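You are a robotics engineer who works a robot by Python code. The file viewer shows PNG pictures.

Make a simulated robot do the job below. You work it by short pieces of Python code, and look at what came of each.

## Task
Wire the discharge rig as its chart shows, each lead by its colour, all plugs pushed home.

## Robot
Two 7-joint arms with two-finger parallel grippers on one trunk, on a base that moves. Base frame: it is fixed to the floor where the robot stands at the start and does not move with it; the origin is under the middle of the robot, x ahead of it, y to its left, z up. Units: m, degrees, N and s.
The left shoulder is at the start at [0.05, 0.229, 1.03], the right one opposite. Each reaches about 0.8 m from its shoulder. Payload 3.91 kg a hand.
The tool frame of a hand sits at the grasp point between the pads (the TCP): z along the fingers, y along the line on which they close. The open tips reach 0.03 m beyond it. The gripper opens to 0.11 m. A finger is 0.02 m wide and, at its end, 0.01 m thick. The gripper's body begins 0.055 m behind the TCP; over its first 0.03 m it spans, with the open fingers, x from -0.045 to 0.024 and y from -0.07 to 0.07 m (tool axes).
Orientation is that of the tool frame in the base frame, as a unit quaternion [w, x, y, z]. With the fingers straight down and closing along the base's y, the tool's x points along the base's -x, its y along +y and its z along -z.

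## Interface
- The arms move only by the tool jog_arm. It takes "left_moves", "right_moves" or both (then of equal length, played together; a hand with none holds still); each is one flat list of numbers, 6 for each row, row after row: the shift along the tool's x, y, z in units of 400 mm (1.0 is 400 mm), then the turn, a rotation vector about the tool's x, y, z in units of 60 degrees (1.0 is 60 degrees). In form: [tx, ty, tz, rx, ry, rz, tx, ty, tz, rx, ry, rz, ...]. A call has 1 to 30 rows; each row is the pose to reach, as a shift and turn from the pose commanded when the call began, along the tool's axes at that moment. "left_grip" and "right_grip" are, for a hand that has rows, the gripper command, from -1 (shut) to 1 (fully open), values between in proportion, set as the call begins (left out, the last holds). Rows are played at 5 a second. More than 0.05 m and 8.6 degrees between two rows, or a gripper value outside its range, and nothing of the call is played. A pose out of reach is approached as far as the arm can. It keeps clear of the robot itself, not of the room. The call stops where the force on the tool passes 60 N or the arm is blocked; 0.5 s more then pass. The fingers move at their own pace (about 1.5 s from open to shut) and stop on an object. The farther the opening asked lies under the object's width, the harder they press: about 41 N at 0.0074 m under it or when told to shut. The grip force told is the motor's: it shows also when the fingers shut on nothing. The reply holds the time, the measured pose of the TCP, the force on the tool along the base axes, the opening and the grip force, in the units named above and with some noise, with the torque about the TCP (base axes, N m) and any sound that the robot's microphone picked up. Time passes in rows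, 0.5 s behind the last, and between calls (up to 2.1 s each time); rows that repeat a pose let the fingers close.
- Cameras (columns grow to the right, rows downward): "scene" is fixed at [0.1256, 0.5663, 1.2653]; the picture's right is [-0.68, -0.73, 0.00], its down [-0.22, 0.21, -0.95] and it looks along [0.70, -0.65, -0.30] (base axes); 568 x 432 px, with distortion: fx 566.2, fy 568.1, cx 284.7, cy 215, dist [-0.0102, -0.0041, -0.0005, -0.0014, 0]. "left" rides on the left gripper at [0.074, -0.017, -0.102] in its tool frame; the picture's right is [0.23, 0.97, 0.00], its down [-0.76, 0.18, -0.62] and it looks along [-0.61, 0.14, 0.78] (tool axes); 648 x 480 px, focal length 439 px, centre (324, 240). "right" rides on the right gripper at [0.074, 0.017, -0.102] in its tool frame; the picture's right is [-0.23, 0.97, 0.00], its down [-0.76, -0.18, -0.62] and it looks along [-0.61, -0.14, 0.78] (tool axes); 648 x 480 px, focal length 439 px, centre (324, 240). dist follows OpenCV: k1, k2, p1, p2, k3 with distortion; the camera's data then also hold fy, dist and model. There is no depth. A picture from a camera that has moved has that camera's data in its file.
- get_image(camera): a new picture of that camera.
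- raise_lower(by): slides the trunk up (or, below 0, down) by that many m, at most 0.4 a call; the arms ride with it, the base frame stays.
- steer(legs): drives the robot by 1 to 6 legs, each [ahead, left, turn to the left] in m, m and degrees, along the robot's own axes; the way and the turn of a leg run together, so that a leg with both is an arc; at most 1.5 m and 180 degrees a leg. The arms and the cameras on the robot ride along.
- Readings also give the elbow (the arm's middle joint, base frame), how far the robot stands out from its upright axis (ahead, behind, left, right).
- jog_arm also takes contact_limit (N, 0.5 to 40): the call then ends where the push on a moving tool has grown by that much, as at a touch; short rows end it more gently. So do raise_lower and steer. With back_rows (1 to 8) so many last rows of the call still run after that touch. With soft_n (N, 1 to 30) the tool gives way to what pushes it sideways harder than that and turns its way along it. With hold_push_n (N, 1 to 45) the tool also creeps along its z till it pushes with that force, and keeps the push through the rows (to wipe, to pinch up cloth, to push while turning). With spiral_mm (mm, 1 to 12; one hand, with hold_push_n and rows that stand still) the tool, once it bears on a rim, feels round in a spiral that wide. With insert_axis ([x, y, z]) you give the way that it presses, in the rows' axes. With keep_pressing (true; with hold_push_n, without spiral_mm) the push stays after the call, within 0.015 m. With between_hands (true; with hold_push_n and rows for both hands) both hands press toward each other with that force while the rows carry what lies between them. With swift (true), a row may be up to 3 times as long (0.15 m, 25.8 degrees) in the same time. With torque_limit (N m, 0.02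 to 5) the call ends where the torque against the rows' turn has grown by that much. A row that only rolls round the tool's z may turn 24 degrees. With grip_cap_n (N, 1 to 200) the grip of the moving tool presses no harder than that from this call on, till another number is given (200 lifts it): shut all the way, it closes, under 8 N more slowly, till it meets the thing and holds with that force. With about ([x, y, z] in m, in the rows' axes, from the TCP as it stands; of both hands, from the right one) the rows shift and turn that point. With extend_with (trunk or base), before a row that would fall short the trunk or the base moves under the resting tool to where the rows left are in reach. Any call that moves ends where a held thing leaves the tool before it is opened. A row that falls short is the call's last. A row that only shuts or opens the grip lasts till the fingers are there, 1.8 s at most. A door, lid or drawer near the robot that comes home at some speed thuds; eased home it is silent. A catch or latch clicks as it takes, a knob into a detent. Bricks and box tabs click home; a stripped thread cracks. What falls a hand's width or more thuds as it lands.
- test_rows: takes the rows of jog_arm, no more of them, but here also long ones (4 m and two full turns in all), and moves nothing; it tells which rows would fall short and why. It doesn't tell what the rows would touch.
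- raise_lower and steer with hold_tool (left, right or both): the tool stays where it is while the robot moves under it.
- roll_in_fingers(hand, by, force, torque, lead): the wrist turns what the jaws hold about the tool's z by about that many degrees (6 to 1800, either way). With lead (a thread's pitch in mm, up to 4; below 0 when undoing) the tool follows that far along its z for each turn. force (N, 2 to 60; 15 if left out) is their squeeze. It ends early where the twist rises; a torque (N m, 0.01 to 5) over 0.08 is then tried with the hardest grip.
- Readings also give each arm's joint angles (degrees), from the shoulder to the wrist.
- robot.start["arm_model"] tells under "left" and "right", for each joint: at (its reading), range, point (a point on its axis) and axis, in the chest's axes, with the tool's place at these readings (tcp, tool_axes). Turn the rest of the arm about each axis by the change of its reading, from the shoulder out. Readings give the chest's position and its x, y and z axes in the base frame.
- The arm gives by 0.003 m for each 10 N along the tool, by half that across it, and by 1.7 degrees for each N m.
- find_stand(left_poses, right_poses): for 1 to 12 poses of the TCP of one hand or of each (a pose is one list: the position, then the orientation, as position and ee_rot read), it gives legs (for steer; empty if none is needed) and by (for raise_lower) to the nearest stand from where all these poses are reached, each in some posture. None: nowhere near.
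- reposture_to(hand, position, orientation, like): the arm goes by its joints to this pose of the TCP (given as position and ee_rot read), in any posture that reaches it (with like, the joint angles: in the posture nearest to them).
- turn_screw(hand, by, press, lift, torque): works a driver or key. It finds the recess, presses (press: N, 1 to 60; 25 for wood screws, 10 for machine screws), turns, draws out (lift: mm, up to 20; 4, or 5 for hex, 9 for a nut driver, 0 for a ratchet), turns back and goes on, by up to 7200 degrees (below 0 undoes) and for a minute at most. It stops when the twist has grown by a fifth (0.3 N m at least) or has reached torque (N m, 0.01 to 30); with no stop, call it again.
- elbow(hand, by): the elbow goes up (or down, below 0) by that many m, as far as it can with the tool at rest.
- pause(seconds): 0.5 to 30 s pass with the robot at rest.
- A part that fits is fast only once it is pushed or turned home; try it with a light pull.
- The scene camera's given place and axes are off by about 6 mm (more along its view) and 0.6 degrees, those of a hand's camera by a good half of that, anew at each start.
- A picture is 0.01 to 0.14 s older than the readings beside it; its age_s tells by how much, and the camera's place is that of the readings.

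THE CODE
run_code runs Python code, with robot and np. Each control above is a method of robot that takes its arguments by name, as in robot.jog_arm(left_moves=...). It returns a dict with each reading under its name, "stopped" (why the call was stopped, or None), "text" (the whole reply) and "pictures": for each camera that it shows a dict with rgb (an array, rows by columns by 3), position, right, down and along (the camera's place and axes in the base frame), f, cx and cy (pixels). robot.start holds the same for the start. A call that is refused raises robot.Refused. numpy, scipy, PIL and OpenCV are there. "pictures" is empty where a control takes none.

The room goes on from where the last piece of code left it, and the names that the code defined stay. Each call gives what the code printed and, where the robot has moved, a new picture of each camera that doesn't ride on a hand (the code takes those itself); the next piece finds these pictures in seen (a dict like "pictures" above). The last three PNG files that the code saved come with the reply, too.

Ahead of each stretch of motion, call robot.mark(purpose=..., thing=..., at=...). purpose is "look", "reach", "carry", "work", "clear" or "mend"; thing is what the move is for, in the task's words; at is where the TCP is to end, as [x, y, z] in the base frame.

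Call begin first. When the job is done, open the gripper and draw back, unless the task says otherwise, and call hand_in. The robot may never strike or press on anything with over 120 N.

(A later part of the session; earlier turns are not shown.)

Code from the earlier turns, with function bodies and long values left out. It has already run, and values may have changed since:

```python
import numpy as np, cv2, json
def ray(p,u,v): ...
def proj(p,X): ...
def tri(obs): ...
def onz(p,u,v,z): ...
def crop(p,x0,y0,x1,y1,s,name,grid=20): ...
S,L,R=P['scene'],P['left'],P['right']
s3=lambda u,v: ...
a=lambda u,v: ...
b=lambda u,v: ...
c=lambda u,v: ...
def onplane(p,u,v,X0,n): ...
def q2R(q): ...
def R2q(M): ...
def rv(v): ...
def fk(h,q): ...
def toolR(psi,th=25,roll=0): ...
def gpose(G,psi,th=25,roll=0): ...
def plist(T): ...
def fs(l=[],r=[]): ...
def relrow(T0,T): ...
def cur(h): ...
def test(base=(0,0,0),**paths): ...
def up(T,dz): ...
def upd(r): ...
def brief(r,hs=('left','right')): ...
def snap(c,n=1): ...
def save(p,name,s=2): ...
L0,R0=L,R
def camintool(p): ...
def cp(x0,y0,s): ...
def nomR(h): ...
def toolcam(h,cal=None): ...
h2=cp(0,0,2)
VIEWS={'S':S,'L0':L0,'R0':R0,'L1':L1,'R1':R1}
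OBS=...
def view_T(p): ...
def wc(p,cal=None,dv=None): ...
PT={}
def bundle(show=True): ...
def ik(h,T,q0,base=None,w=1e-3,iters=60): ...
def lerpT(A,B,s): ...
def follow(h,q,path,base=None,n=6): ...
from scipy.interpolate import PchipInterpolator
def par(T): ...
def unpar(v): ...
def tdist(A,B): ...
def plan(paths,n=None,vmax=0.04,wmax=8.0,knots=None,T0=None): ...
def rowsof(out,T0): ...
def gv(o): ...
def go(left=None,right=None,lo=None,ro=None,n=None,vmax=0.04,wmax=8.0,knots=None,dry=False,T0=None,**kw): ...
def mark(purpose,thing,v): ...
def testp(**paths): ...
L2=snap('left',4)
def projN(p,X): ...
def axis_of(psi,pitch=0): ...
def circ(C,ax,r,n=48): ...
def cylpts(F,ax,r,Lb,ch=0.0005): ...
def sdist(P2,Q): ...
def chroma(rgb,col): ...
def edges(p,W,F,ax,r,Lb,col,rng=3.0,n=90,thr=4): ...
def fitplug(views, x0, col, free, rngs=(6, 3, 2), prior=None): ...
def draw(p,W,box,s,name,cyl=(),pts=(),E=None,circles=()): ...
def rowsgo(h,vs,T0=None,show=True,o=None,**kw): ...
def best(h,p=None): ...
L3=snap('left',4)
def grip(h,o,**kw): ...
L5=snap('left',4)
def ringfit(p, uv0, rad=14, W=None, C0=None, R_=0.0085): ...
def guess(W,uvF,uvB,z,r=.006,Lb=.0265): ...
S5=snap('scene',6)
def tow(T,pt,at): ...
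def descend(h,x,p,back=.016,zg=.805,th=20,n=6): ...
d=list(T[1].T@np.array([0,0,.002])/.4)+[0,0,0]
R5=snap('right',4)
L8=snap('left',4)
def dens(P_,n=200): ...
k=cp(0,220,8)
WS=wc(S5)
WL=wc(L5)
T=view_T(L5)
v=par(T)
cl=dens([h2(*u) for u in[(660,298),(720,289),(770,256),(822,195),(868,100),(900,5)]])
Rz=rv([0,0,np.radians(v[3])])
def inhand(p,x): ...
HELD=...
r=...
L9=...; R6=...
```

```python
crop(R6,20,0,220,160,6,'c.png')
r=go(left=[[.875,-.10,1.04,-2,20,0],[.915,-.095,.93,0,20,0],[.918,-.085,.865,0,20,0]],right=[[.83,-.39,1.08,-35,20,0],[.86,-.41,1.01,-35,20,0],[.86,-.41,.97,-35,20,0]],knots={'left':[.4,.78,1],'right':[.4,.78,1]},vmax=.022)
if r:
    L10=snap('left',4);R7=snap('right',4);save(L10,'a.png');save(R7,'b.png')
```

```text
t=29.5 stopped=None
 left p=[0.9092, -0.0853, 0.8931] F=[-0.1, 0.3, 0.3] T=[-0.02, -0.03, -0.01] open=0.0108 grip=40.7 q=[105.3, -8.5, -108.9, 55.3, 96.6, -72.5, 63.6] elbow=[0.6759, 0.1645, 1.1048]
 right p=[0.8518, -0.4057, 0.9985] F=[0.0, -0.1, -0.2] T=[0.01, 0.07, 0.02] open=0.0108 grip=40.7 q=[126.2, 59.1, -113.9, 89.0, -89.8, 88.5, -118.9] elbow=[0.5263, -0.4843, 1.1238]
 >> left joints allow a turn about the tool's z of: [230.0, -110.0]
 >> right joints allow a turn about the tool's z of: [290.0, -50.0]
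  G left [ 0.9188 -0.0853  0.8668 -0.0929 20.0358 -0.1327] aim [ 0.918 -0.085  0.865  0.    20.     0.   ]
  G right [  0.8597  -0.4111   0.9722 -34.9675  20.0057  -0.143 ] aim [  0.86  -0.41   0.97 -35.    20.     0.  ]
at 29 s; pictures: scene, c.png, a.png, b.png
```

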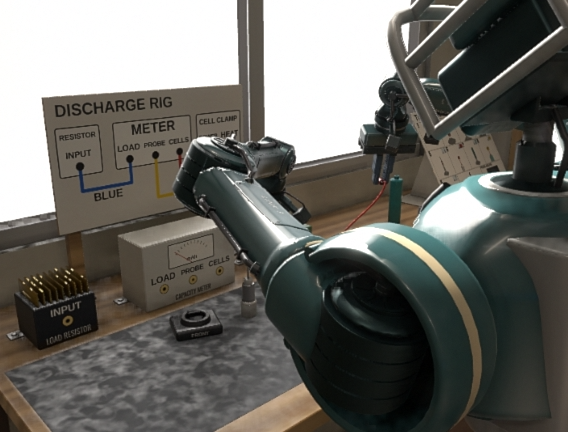

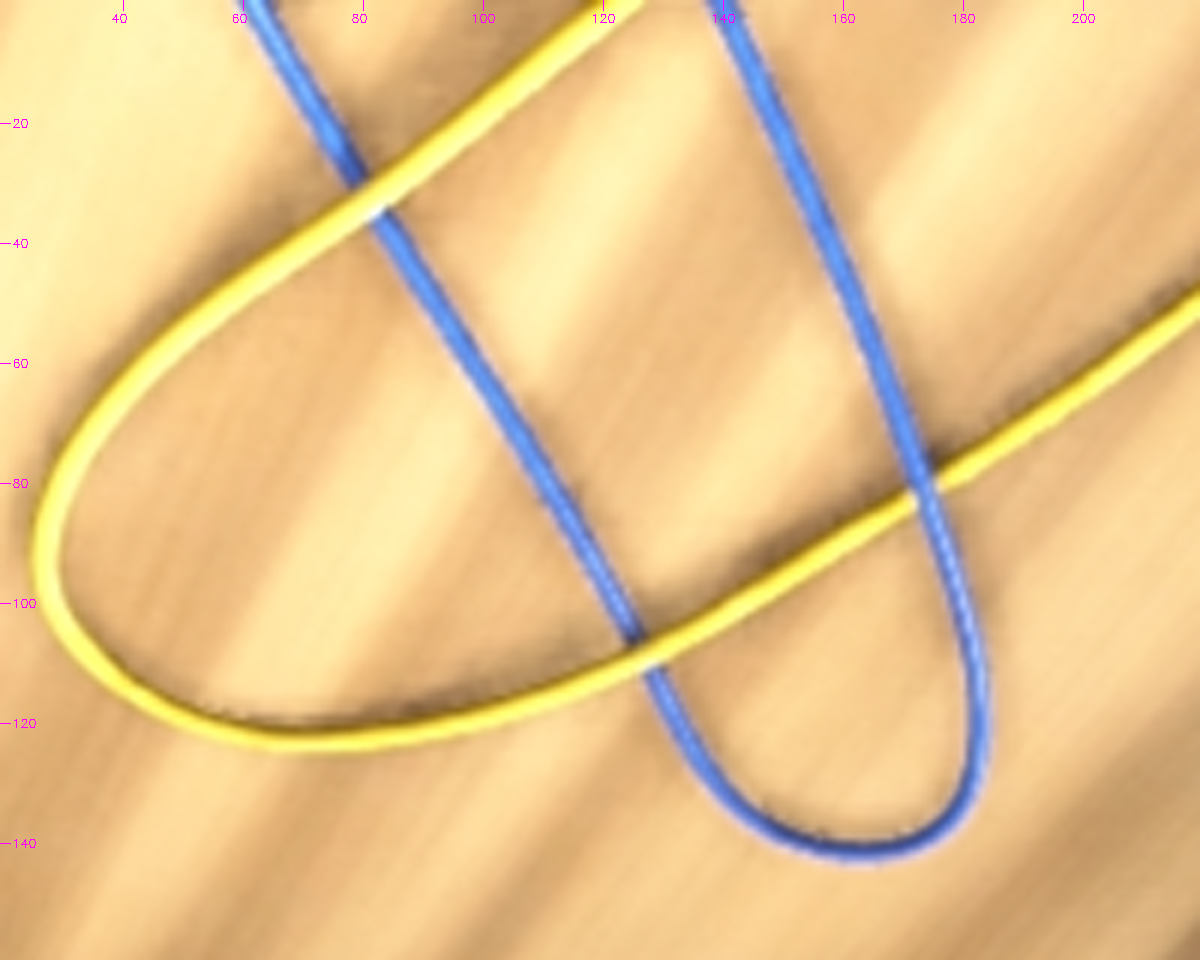

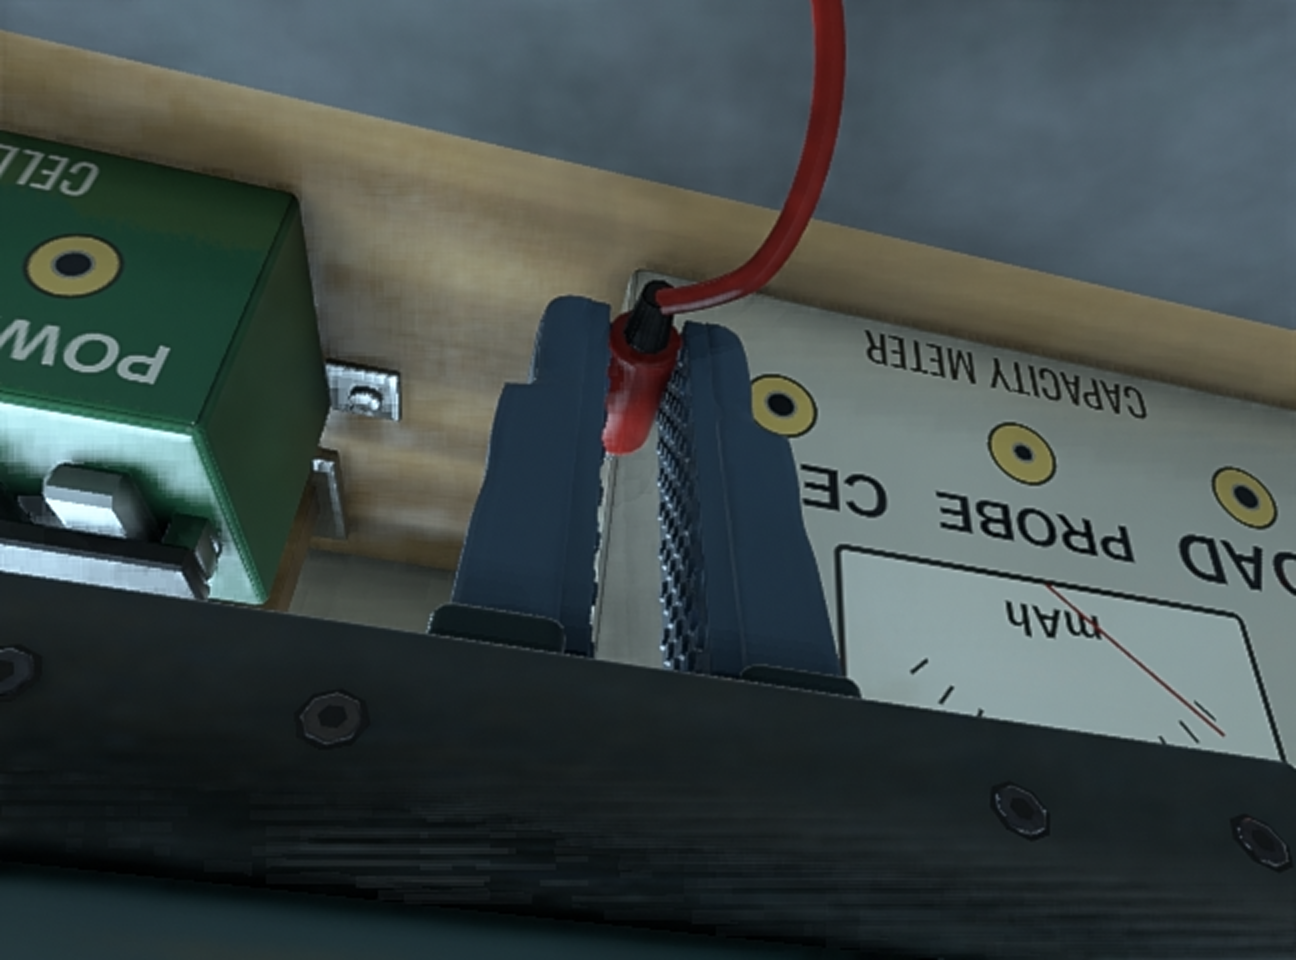

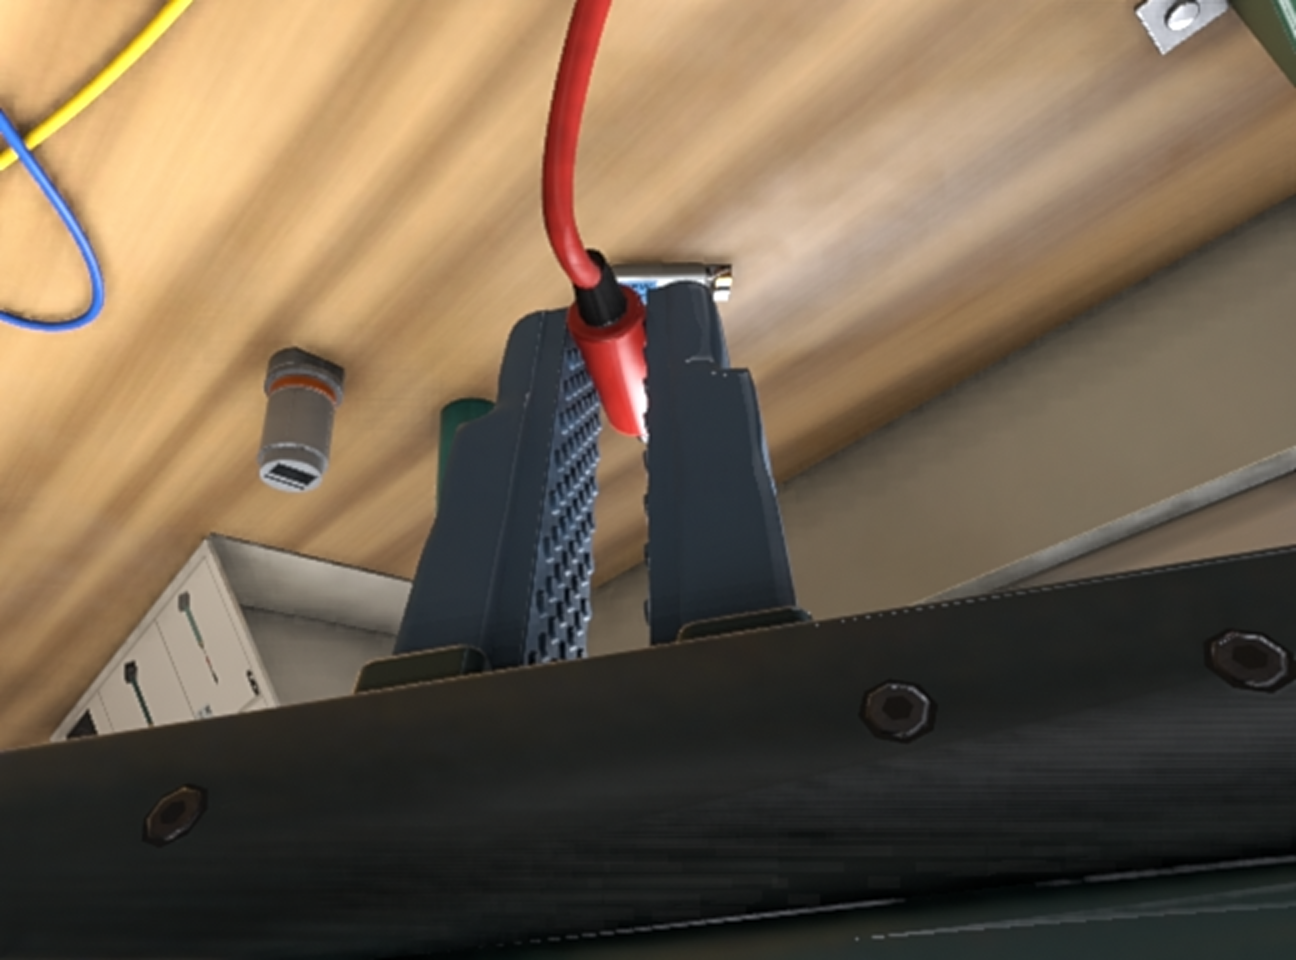

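```python
def addrings(name,p,ns):
    VIEWS[name]=p
    for n in ns:
        uv=proj(wc(p),PT[n]);o=ringfit(p,uv,C0=PT[n],R_=.0083);print(n,name,uv.round(1),np.array(o[0]).round(1),round(o[1],5),o[2],round(o[3],2));OBS[n][name]=o[0]
addrings('L9',L9,['HEAT','POWER','CELLS','PROBE','LOAD']);addrings('L10',L10,['POWER','CELLS','PROBE','LOAD'])
OBS['shaft']['L9']=h2(917,33);OBS['metTL']['L9']=h2(1123,346);OBS['metBR']['L9']=h2(689,135);OBS['metBR']['L10']=h2(637,269);OBS['clBL']['L10']=h2(297,194);OBS['clBL']['L9']=h2(531,120);OBS['clBR']['L9']=h2(263,99)
bundle()
def cord(p,col,rows,u0,hw=16):
    ch=chroma(p['rgb'],col);out=[];u=u0
    for v in rows:
        lo=max(0,int(u)-hw);seg=ch[v,lo:int(u)+hw];base=np.median(np.r_[seg[:2],seg[-2:]]);w=np.clip((seg-base)/(np.percentile(seg,85)-base)*2-.5,0,1)
        u=lo+(w*np.arange(len(seg))).sum()/w.sum();out.append((u,v,w.sum()))
    out=np.array(out);sl=np.gradient(out[:,0],out[:,1]);out[:,2]/=np.sqrt(1+sl**2);return out
W=wc(L3)
for u,v,w in cord(L3,'red',range(4,70,12),216):
    X=onz(W,u,v,.803);print('dia',w*((X-W['position'])@W['along'])/438.8,end=' ')
print()
W=wc(L10)
for u,v,w in cord(L10,'red',range(2,125,12),414):
    o,d=ray(W,u,v);print(u.round(1),v,w.round(1),[ (o+d*(D*438.8/w)/(d@W['along'])).round(3).tolist() for D in (.004,)])
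S10=snap('scene',6);crop(S10,200,240,300,340,9,'a.png')
```

```text
HEAT L9 [156.5  72.5] [155.4  72.1] 0.00833 60 0.15
POWER L9 [225.4  78.2] [224.3  77.9] 0.00846 60 0.14
CELLS L9 [381.4  91.4] [380.4  90.9] 0.00816 60 0.14
PROBE L9 [444.6  96.5] [443.3  96.2] 0.00814 60 0.11
LOAD L9 [507.9 101.8] [506.2 101.5] 0.00815 60 0.12
POWER L10 [ 35.7 130.6] [ 36.6 132.2] 0.00819 60 0.12
CELLS L10 [391.3 201.6] [389.8 202.2] 0.00816 54 0.15
PROBE L10 [513.5 225.4] [510.6 226.2] 0.00816 60 0.13
LOAD L10 [626.2 247.9] [621.8 248.3] 0.00813 60 0.13
cost 42.145976935234806 n 305 finger [0.0096 0.0277 0.0555]
left [1.1786 1.8326 1.0772] [-0.0786  0.2074  0.0059]
right [-2.8095  2.5225  2.7983] [-0.4231 -0.0813 -0.0964]
scene [ 2.3908 -2.2518  0.4101] [-0.3847 -0.2448 -0.1622]
L0 [-0.19  0.03 -0.05] [-0.    0.04  0.01]; R0 [-0.09  0.06 -0.1 ] [0.02 0.03 0.  ]; L1 [ 0.37 -0.12  0.04] [-0.01 -0.06 -0.  ]; R1 [-0.06  0.08  0.23] [ 0.   -0.01 -0.03]; L2 [ 0.26  0.01 -0.04] [-0.02 -0.03 -0.06]; L3 [-0.3  -0.19 -0.11] [0.04 0.03 0.01]; L5 [-0.13  0.03 -0.25] [ 0.03  0.02 -0.02]; R2 [ 0.34 -0.07  0.02] [-0.02 -0.    0.02]; L9 [0.19 0.16 0.18] [ 0.06 -0.05  0.03]; L10 [-0.38  0.03  0.07] [-0.    0.    0.02]; 
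{('jig1', 'L0'): [1.0, 0.3], ('jig1', 'S'): [-0.3, -1.6], ('jig2', 'L0'): [-0.7, 0.7]}
HEAT [ 0.9581 -0.2675  0.8367]
POWER [ 0.9586 -0.1992  0.8368]
CELLS [ 0.9594 -0.0453  0.8368]
PROBE [0.96   0.0167 0.8364]
LOAD [0.9603 0.0788 0.8364]
INPUT [0.961  0.2567 0.8363]
shaft [ 0.8335 -0.0133  0.9149]
mtop [ 0.8331 -0.0133  0.8706]
matc [ 0.617  -0.3691  0.8023]
matc2 [ 0.9325 -0.3732  0.8007]
pin [ 0.7512 -0.1387  0.8259]
jig1 [ 0.7946 -0.0825  0.8078]
y1tip [ 0.839  -0.354   0.8077]
y2tip [ 0.7996 -0.3442  0.8064]
metBR [ 0.9616 -0.0819  0.8012]
metBL [0.9619 0.1157 0.8026]
metTR [ 0.9617 -0.0826  0.9235]
metTL [0.9622 0.1155 0.9233]
clBL [ 0.9589 -0.1637  0.8032]
clBR [ 0.9602 -0.3026  0.8018]
resBR [0.9622 0.2089 0.8009]
b1 [ 0.6531 -0.4529  0.809 ]
jig2 [ 0.747  -0.0676  0.8076]
jig3 [ 0.721  -0.1526  0.8079]
r1e [0.7011 0.0559 0.8057]
r2e [0.6719 0.0855 0.8062]
dia 0.003646562768447323 dia 0.003632941477300059 dia 0.0036667091132077034 dia 0.003648930958879412 dia 0.0037006317233383404 dia 0.0037148204381685914 
412.9 2.0 15.5 [[0.862, -0.074, 0.849]]
414.0 14.0 15.5 [[0.864, -0.073, 0.851]]
414.4 26.0 15.2 [[0.867, -0.071, 0.852]]
414.1 38.0 15.4 [[0.867, -0.071, 0.856]]
413.0 50.0 15.3 [[0.87, -0.071, 0.858]]
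411.4 62.0 15.1 [[0.872, -0.07, 0.859]]
408.7 74.0 14.9 [[0.875, -0.07, 0.86]]
405.4 86.0 14.6 [[0.878, -0.07, 0.861]]
401.3 98.0 14.8 [[0.879, -0.071, 0.865]]
396.0 110.0 14.7 [[0.881, -0.071, 0.868]]
389.7 122.0 14.1 [[0.887, -0.071, 0.867]]
at 29 s; pictures: a.png
```

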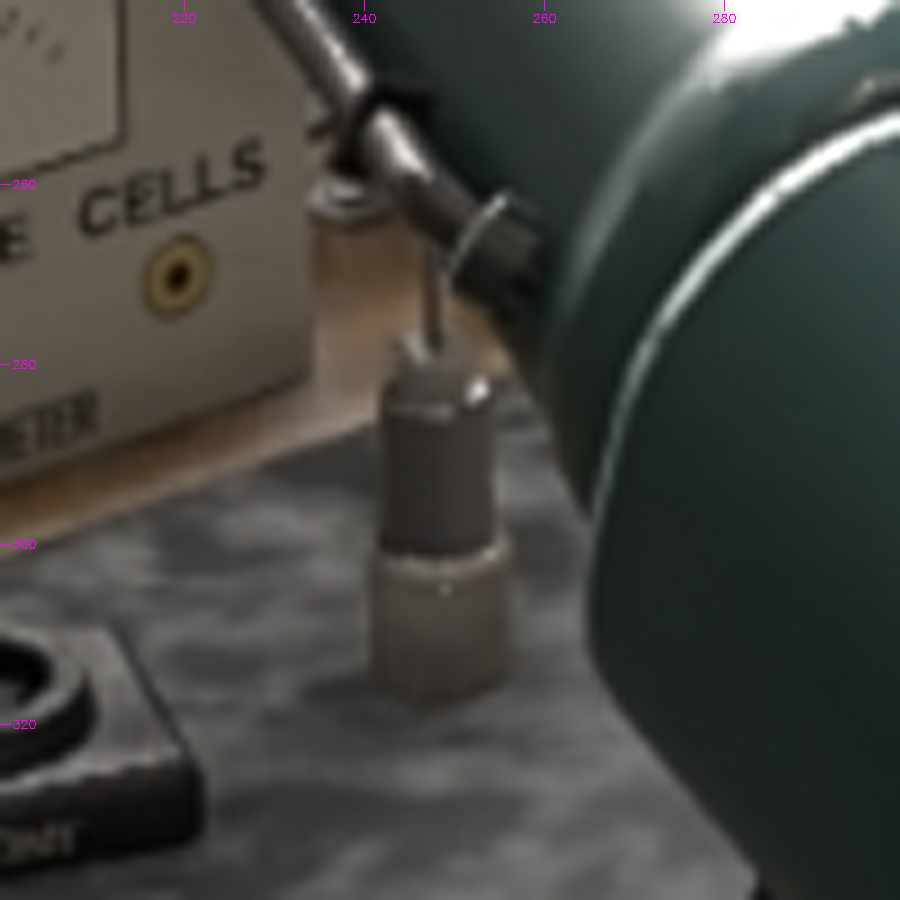

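```python
x,e,E=fitplug([(p,wc(p)) for p in (L0,L2,L3)],[.6764,.0308,.807,-134.4,0,.006,.0265],'red',[0,1,2,3],rngs=(4,3,2));print(x,e)
x[2]=.8072
x,e,E=fitplug([(L3,wc(L3))],x,'red',[0,1,3],rngs=(4,3,2));print(x,e,inhand(L3,x))
pt,at=inhand(L3,x);at[1]=0;HELD['left']=(pt,at/np.linalg.norm(at))
def seatpose(h,sock,gap,roll=0,off=(0,0),psi=0):
    pt,at=HELD[h];th=np.degrees(np.arctan2(at[2],-at[0]));M=toolR(psi,th,roll)
    F=np.array(sock)+[-gap,off[0],off[1]];return par((F-M@pt,M))
def heldw(h,p):
    W=wc(p);t0,M0=p['TT'];dv=p.get('dv')
    if dv is not None: t0=t0+dv[:3];M0=rv(dv[3:])@M0
    return t0+M0@HELD[h][0],M0@HELD[h][1]
g=seatpose('left',PT['CELLS'],.016);print(g)
mark('carry','red lead, plug to the meter CELLS socket',g)
r=go(left=[g],vmax=.012,T0={'left':view_T(L10)})
L11=snap('left',6)
def check(h,p,n,col='red',r_=.006,Lb=.0265,Lp=.009,rp=.00275,name='a.png',fit=True):
    W=wc(p);F,ax=heldw(h,p);print('plug front',F,'axis',ax,'socket',PT[n])
    C=PT[n];E=None
    if fit:
        o=ringfit(p,proj(W,PT[n]),C0=PT[n],R_=.00815);C=o[4];E=o[5];print('ring',C,o[1:4])
    tip=F+ax*(C[0]-F[0])/ax[0];print('miss y,z mm',((C-tip)[1:]*1000).round(2),'gap',round((C[0]-F[0])*1000,1))
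    u,v=proj(W,F).astype(int);draw(p,W,(u-70,v-80,u+70,v+60),8,name,cyl=[(F,ax,r_,Lb),(F+Lp*ax,ax,rp,Lp)],circles=[(C,np.array([1.,0,0]),.00815),(C,np.array([1.,0,0]),rp)],E=E)
    return C,F,ax
check('left',L11,'CELLS');save(L11,'b.png')
```

```text
[   0.6765    0.031     0.8071 -134.6282    0.        0.006     0.0265] 0.25846890901237884
[   0.6767    0.0311    0.8072 -134.6108    0.        0.006     0.0265] 0.13640880468256 (array([-0.0169, -0.0002,  0.0316]), array([-0.9416,  0.0025,  0.3367]))
[ 0.9263 -0.0451  0.8344 -0.     19.6782 -0.    ]
t=31.3 stopped=None
 left p=[0.9149, -0.0435, 0.8623] F=[-0.3, -1.1, 0.2] T=[0.01, -0.01, -0.04] open=0.0108 grip=41.0 q=[103.8, -1.4, -111.8, 63.0, 94.8, -67.9, 65.2] elbow=[0.683, 0.2029, 1.0956]
 >> left joints allow a turn about the tool's z of: [230.0, -110.0]
  G left [ 0.9243 -0.0436  0.8359  0.1671 19.6967  0.378 ] aim [ 0.9263 -0.0451  0.8344 -0.     19.6782 -0.    ]
plug front [ 0.9423 -0.043   0.8379] axis [1.     0.0059 0.    ] socket [ 0.9594 -0.0453  0.8368]
ring [ 0.9594 -0.0436  0.8369] (np.float64(0.008091381145779062), 19, 0.13163164794548265)
miss y,z mm [-0.77 -1.  ] gap 17.1
at 31 s; pictures: scene, a.png, b.png
```

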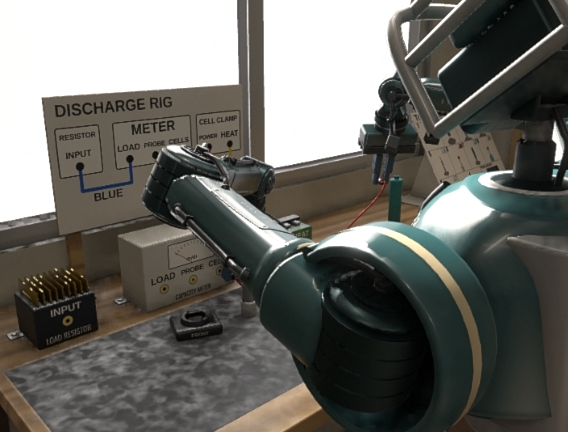

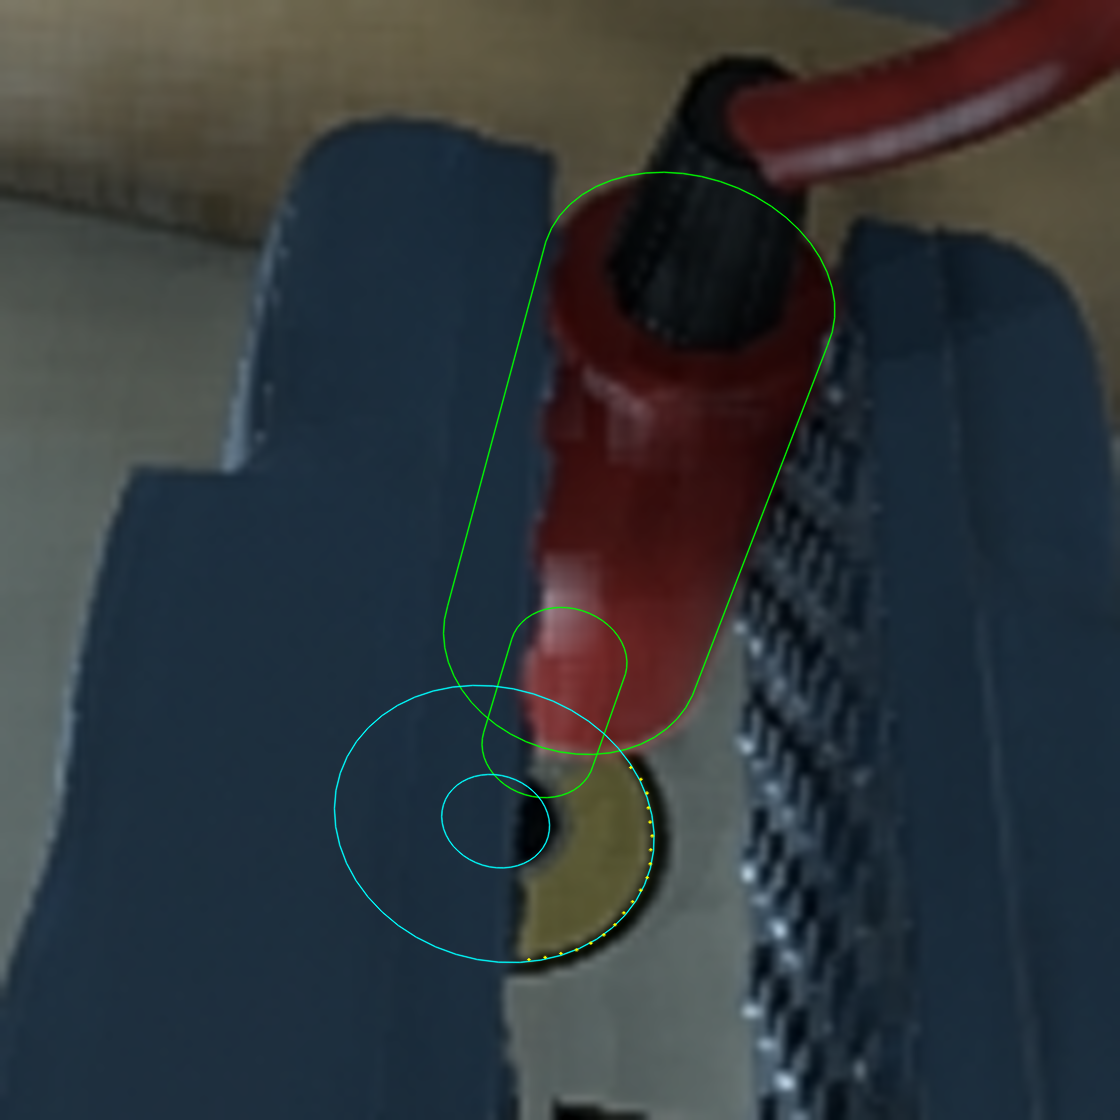

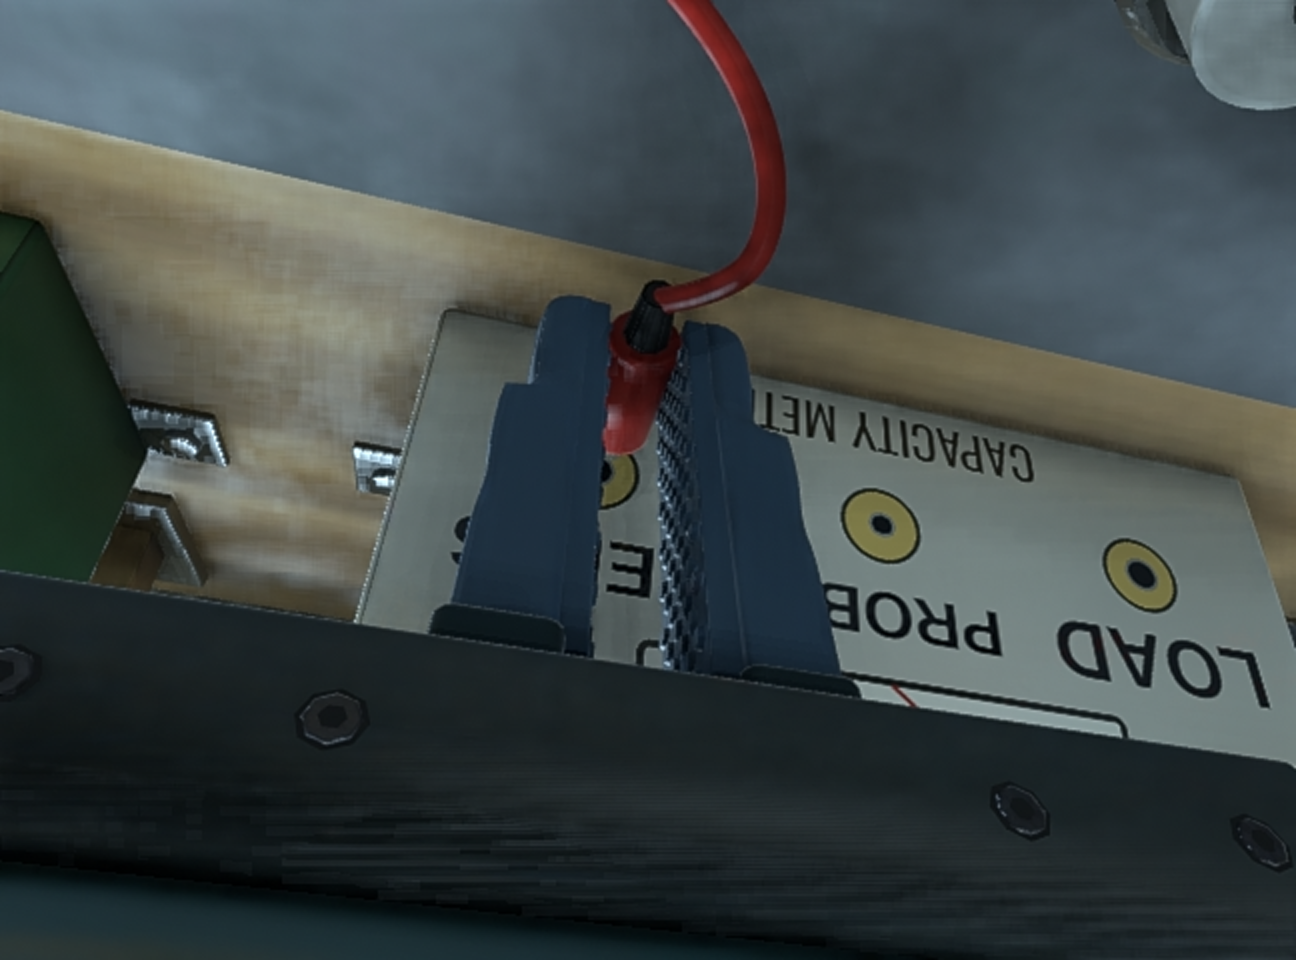

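```python
def relfix(h,p,ns,target):
    # place of the target socket in this view, from the rings that show in it
    W=wc(p);ds=[]
    for n in ns:
        o=ringfit(p,proj(W,PT[n]),C0=PT[n],R_=.00815);ds.append(o[4]-PT[n]);print(n,(ds[-1]*1000).round(2),'r',round(o[1]*1000,2),o[2])
    return ds
relfix('left',L11,['CELLS','PROBE','LOAD'],'CELLS')
def shift(h,ds,T=None,show=True,o=None,**kw):
    T=T or cur(h);rows=[float(x) for d in ds for x in list(T[1].T@np.array(d,float)/.4)+[0,0,0]]
    if o is not None: kw[h+'_grip']=gv(o)
    r=upd(robot.jog_arm(**{h+'_moves':rows},**kw))
    if show: brief(r,[h]);print('  G',par(cur(h)))
    return r
mark('work','red lead, plug into the meter CELLS socket',seatpose('left',PT['CELLS'],0))
cy,cz=-.0006,-.0008
ds=[[.002,cy/2,cz/2],[.004,cy,cz]]+[[x,cy,cz] for x in np.arange(.0055,.0225,.0015)]
r=shift('left',ds,contact_limit=20)
L12=snap('left',6);check('left',L12,'CELLS');relfix('left',L12,['PROBE','LOAD'],'CELLS');save(L12,'b.png')
```

```text
CELLS [0.   1.67 0.11] r 8.09 19
PROBE [0.   1.36 0.06] r 8.22 60
LOAD [0.   1.23 0.04] r 8.21 60
t=34.3 stopped=None
 left p=[0.9328, -0.0446, 0.8611] F=[-13.8, 2.9, 0.6] T=[0.08, 0.3, 0.08] open=0.0108 grip=41.0 q=[101.6, -4.3, -110.8, 54.4, 95.7, -69.5, 59.5] elbow=[0.6841, 0.1852, 1.0867]
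 >> left joints allow a turn about the tool's z of: [230.0, -110.0]
 >> heard: snap
  G [ 0.9419 -0.0445  0.8346  0.2639 19.0005 -0.1883]
plug front [ 0.9596 -0.0445  0.8365] axis [ 0.9999  0.0049 -0.0121] socket [ 0.9594 -0.0453  0.8368]
ring [ 0.9594 -0.0439  0.8371] (np.float64(0.007756583559181367), 26, 0.1873740436233362)
miss y,z mm [0.54 0.58] gap -0.3
PROBE [ 0.    1.03 -0.1 ] r 8.19 60
LOAD [ 0.    0.69 -0.07] r 8.16 60
at 34 s; pictures: scene, a.png, b.png
```

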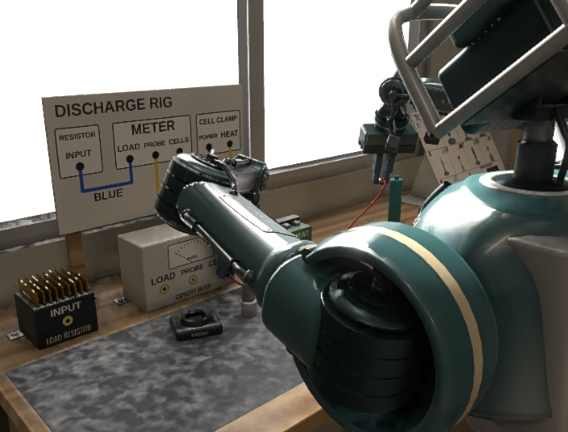

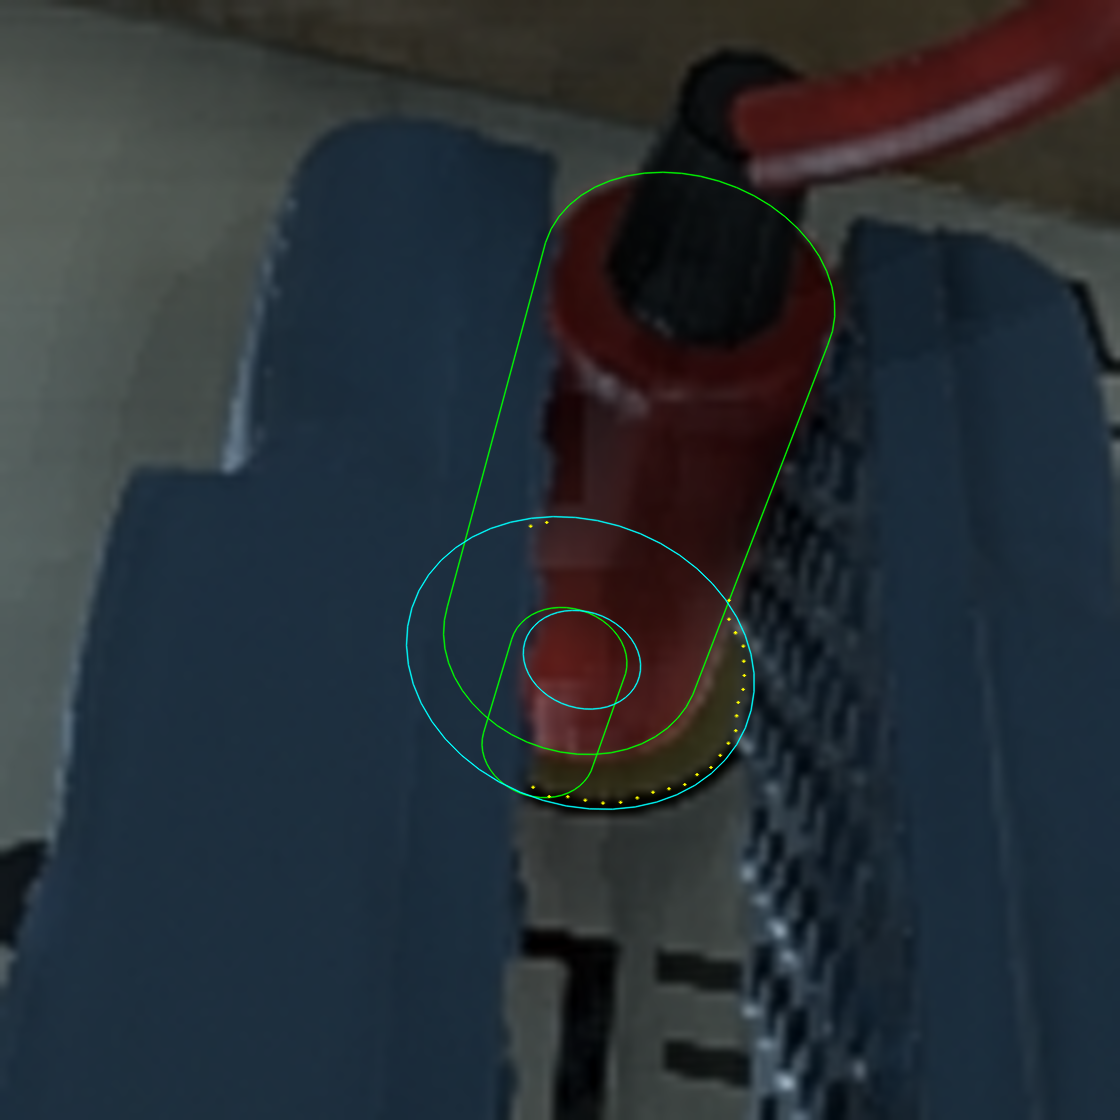

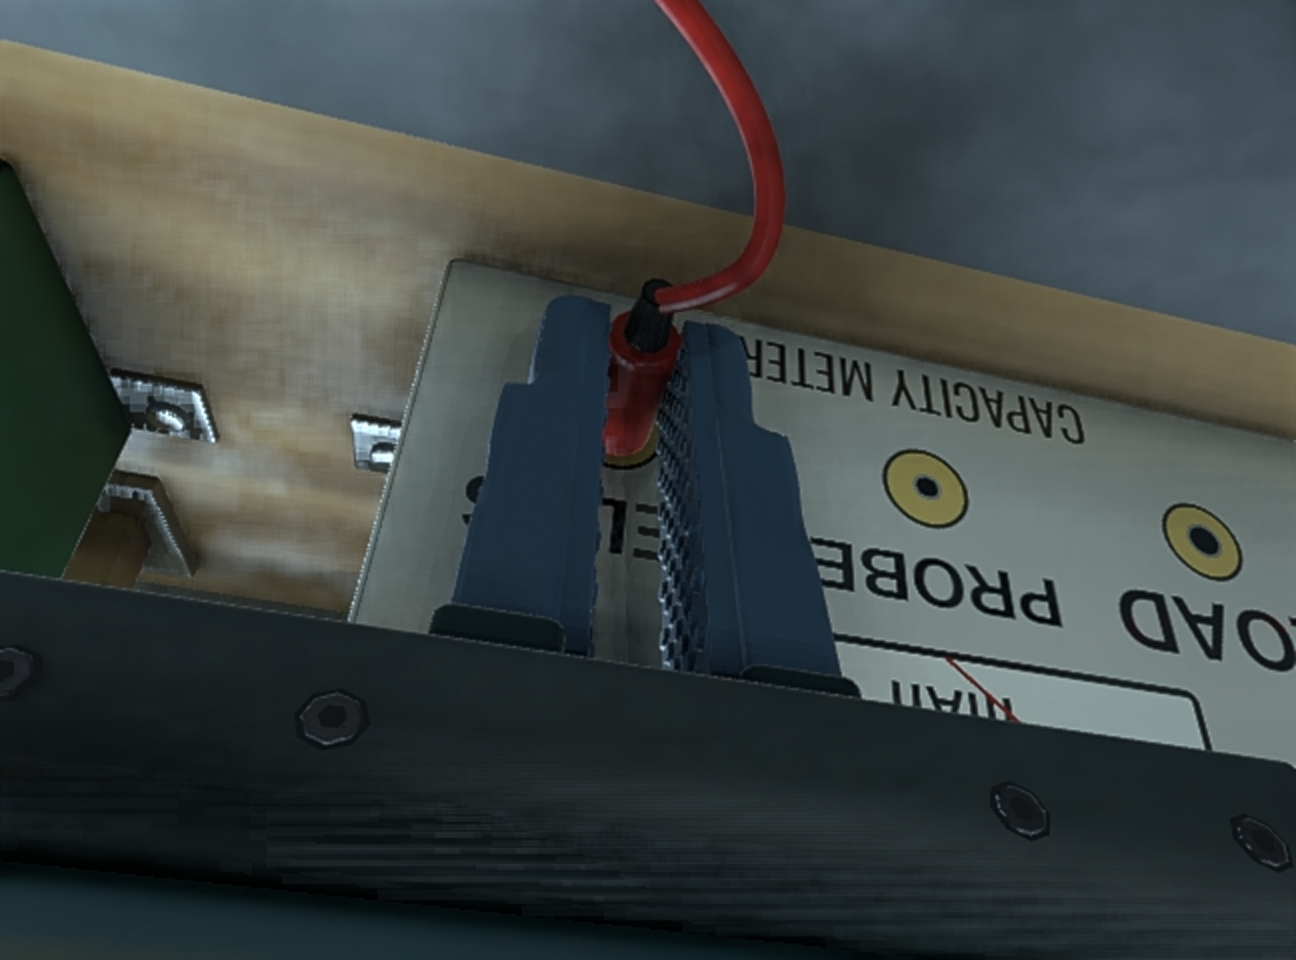

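```python
r=shift('left',[[-.002,0,0],[-.004,0,0],[-.005,0,0],[-.005,0,0],[-.005,0,0]])
L13=snap('left',6);check('left',L13,'CELLS');relfix('left',L13,['PROBE','LOAD'],'CELLS')
```

```text
t=35.4 stopped=None
 left p=[0.9324, -0.0444, 0.8606] F=[-0.6, -0.7, 1.2] T=[-0.02, -0.05, -0.02] open=0.0108 grip=40.6 q=[101.9, -3.6, -111.0, 56.3, 94.8, -68.6, 60.9] elbow=[0.6869, 0.1891, 1.0879]
 >> left joints allow a turn about the tool's z of: [230.0, -110.0]
  G [ 0.9419 -0.0444  0.8343  0.2257 19.923   0.0396]
plug front [ 0.9596 -0.0451  0.8368] axis [1.     0.0039 0.0029] socket [ 0.9594 -0.0453  0.8368]
ring [ 0.9594 -0.0447  0.8373] (np.float64(0.007891852681821495), 25, 0.20448364105084238)
miss y,z mm [0.37 0.56] gap -0.3
PROBE [0.   0.4  0.21] r 8.2 60
LOAD [0.   0.12 0.23] r 8.17 60
at 35 s; pictures: scene, a.png
```

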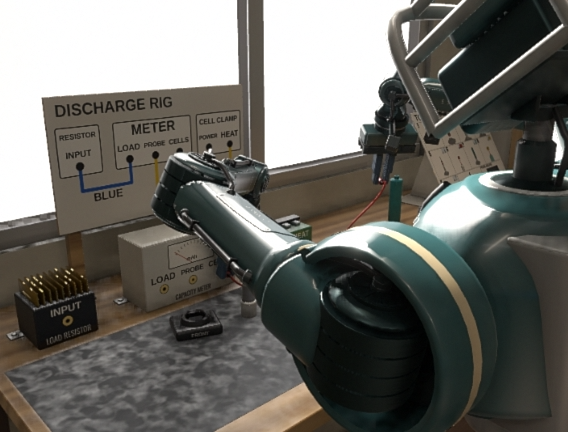

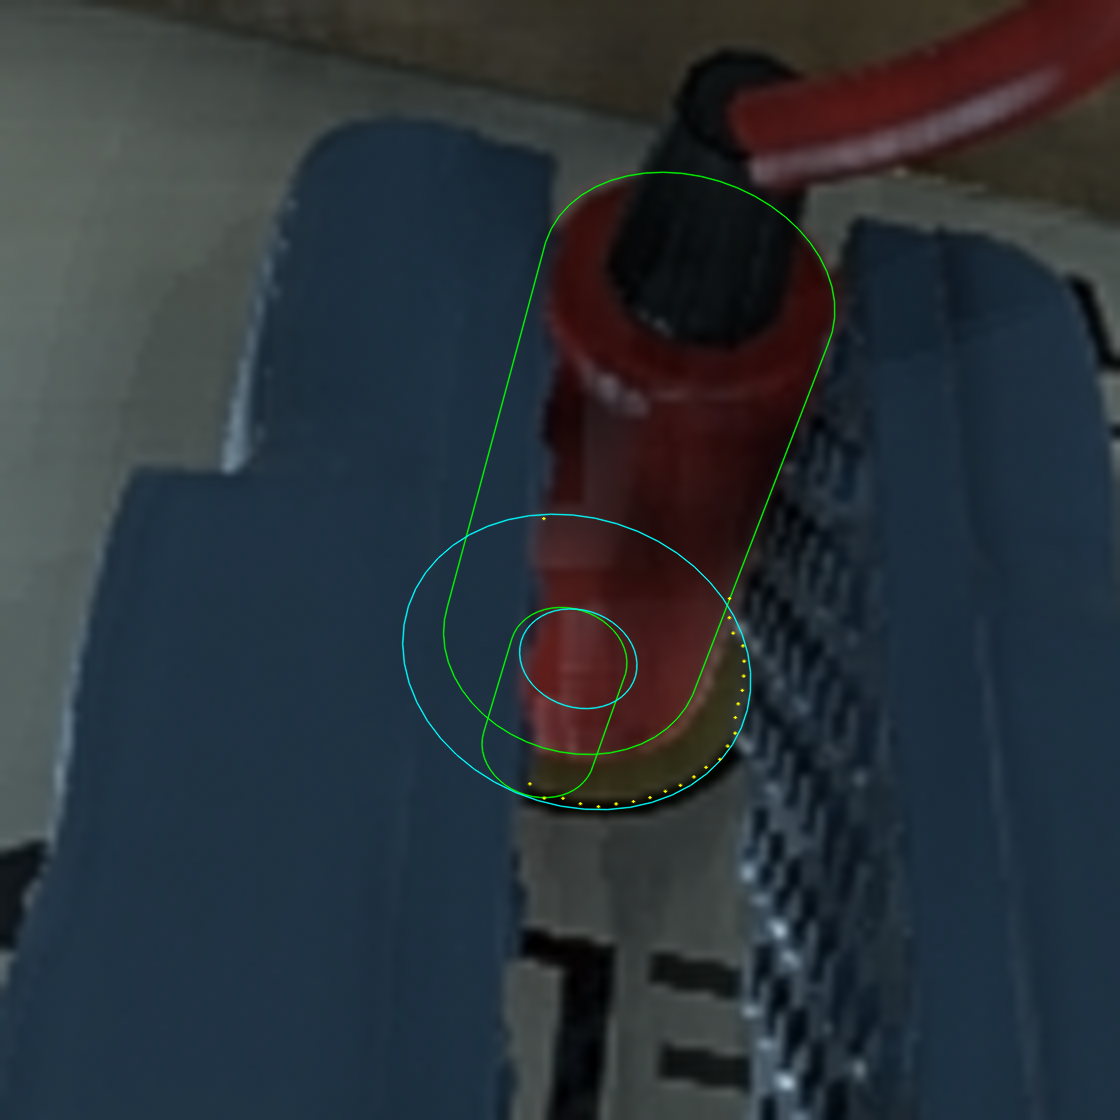

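```python
r=shift('left',[[-.0012,0,0]]*2)
L14=snap('left',6);check('left',L14,'CELLS');relfix('left',L14,['PROBE','LOAD'],'CELLS')
print(ringfit(L13,proj(wc(L13),PT['PROBE']),C0=PT['PROBE'])[0],ringfit(L14,proj(wc(L14),PT['PROBE']),C0=PT['PROBE'])[0])
```

```text
t=35.9 stopped=None
 left p=[0.9315, -0.0434, 0.8613] F=[3.4, -1.3, 1.7] T=[-0.04, -0.1, -0.04] open=0.0108 grip=40.4 q=[102.0, -3.4, -111.0, 56.8, 94.5, -68.4, 61.3] elbow=[0.6867, 0.1904, 1.0888]
 >> left joints allow a turn about the tool's z of: [230.0, -110.0]
  G [ 0.9411 -0.0434  0.835   0.3185 20.0354  0.1726]
plug front [ 0.9582 -0.0441  0.8371] axis [1.     0.0057 0.0067] socket [ 0.9594 -0.0453  0.8368]
ring [ 0.9594 -0.0435  0.8367] (np.float64(0.007907534568008566), 25, 0.20974214129876145)
miss y,z mm [ 0.61 -0.39] gap 1.1
PROBE [ 0.    2.23 -0.47] r 8.3 60
LOAD [ 0.    2.67 -0.46] r 8.26 60
(np.float64(462.5297422206499), np.float64(243.99450869801916)) (np.float64(462.45637934987724), np.float64(244.23529566279143))
at 36 s; pictures: scene, a.png
```

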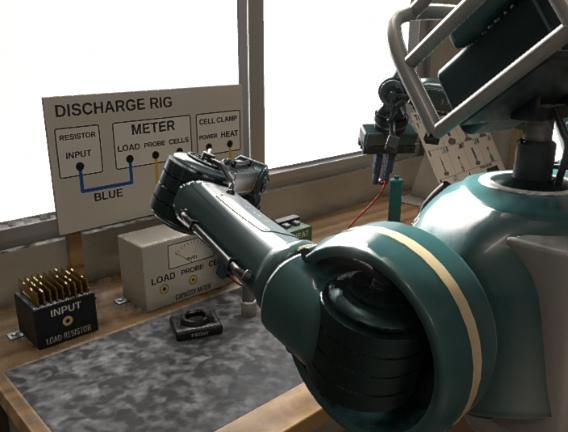

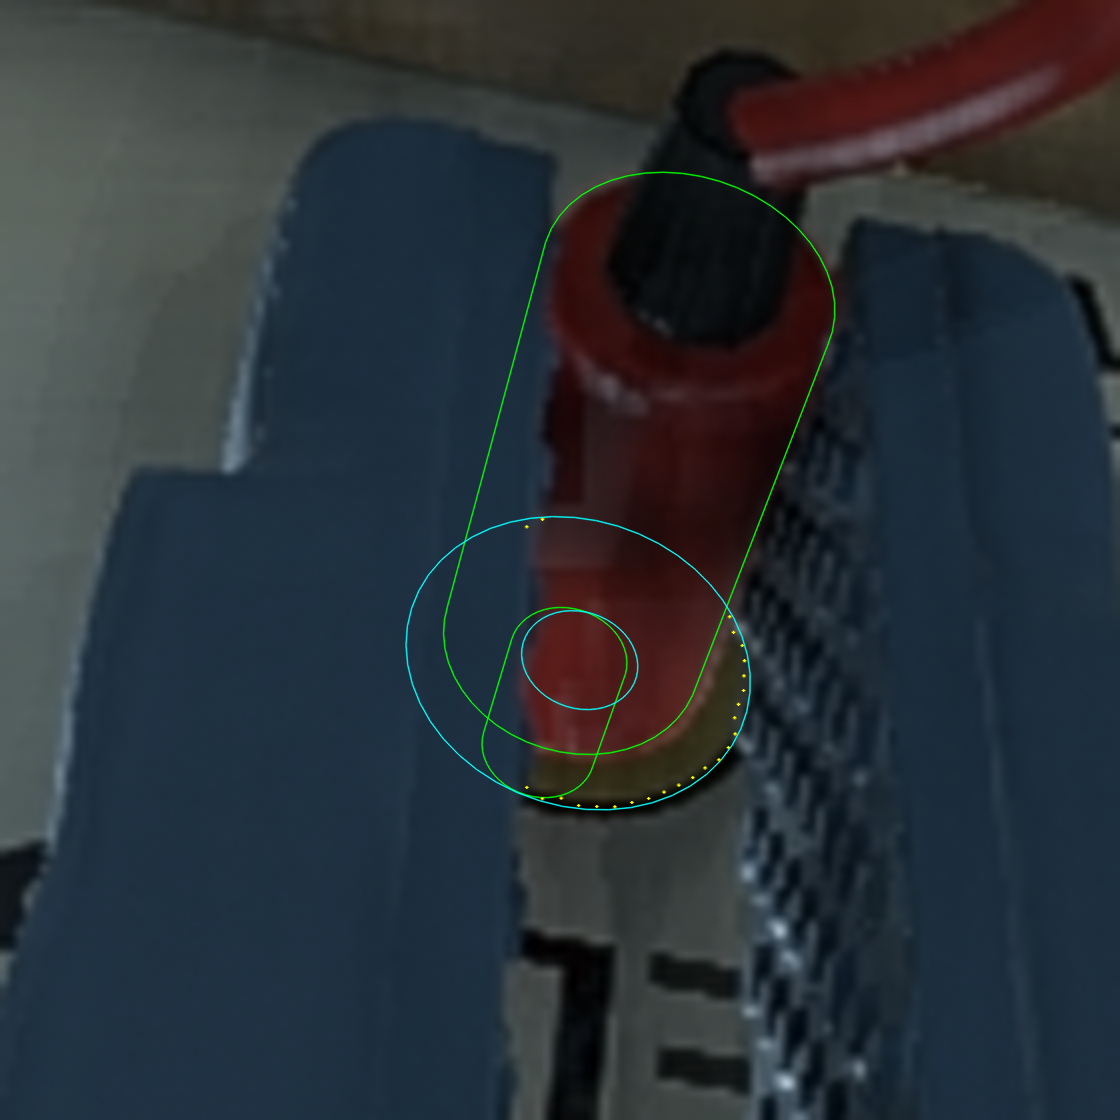

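```python
R8=snap('right',24)
crop(R8,0,30,70,110,12,'a.png',10);crop(R6,110,50,200,125,12,'b.png',10);crop(S,440,225,520,275,14,'c.png',10)
```

```text
at 36 s; pictures: a.png, b.png, c.png
```

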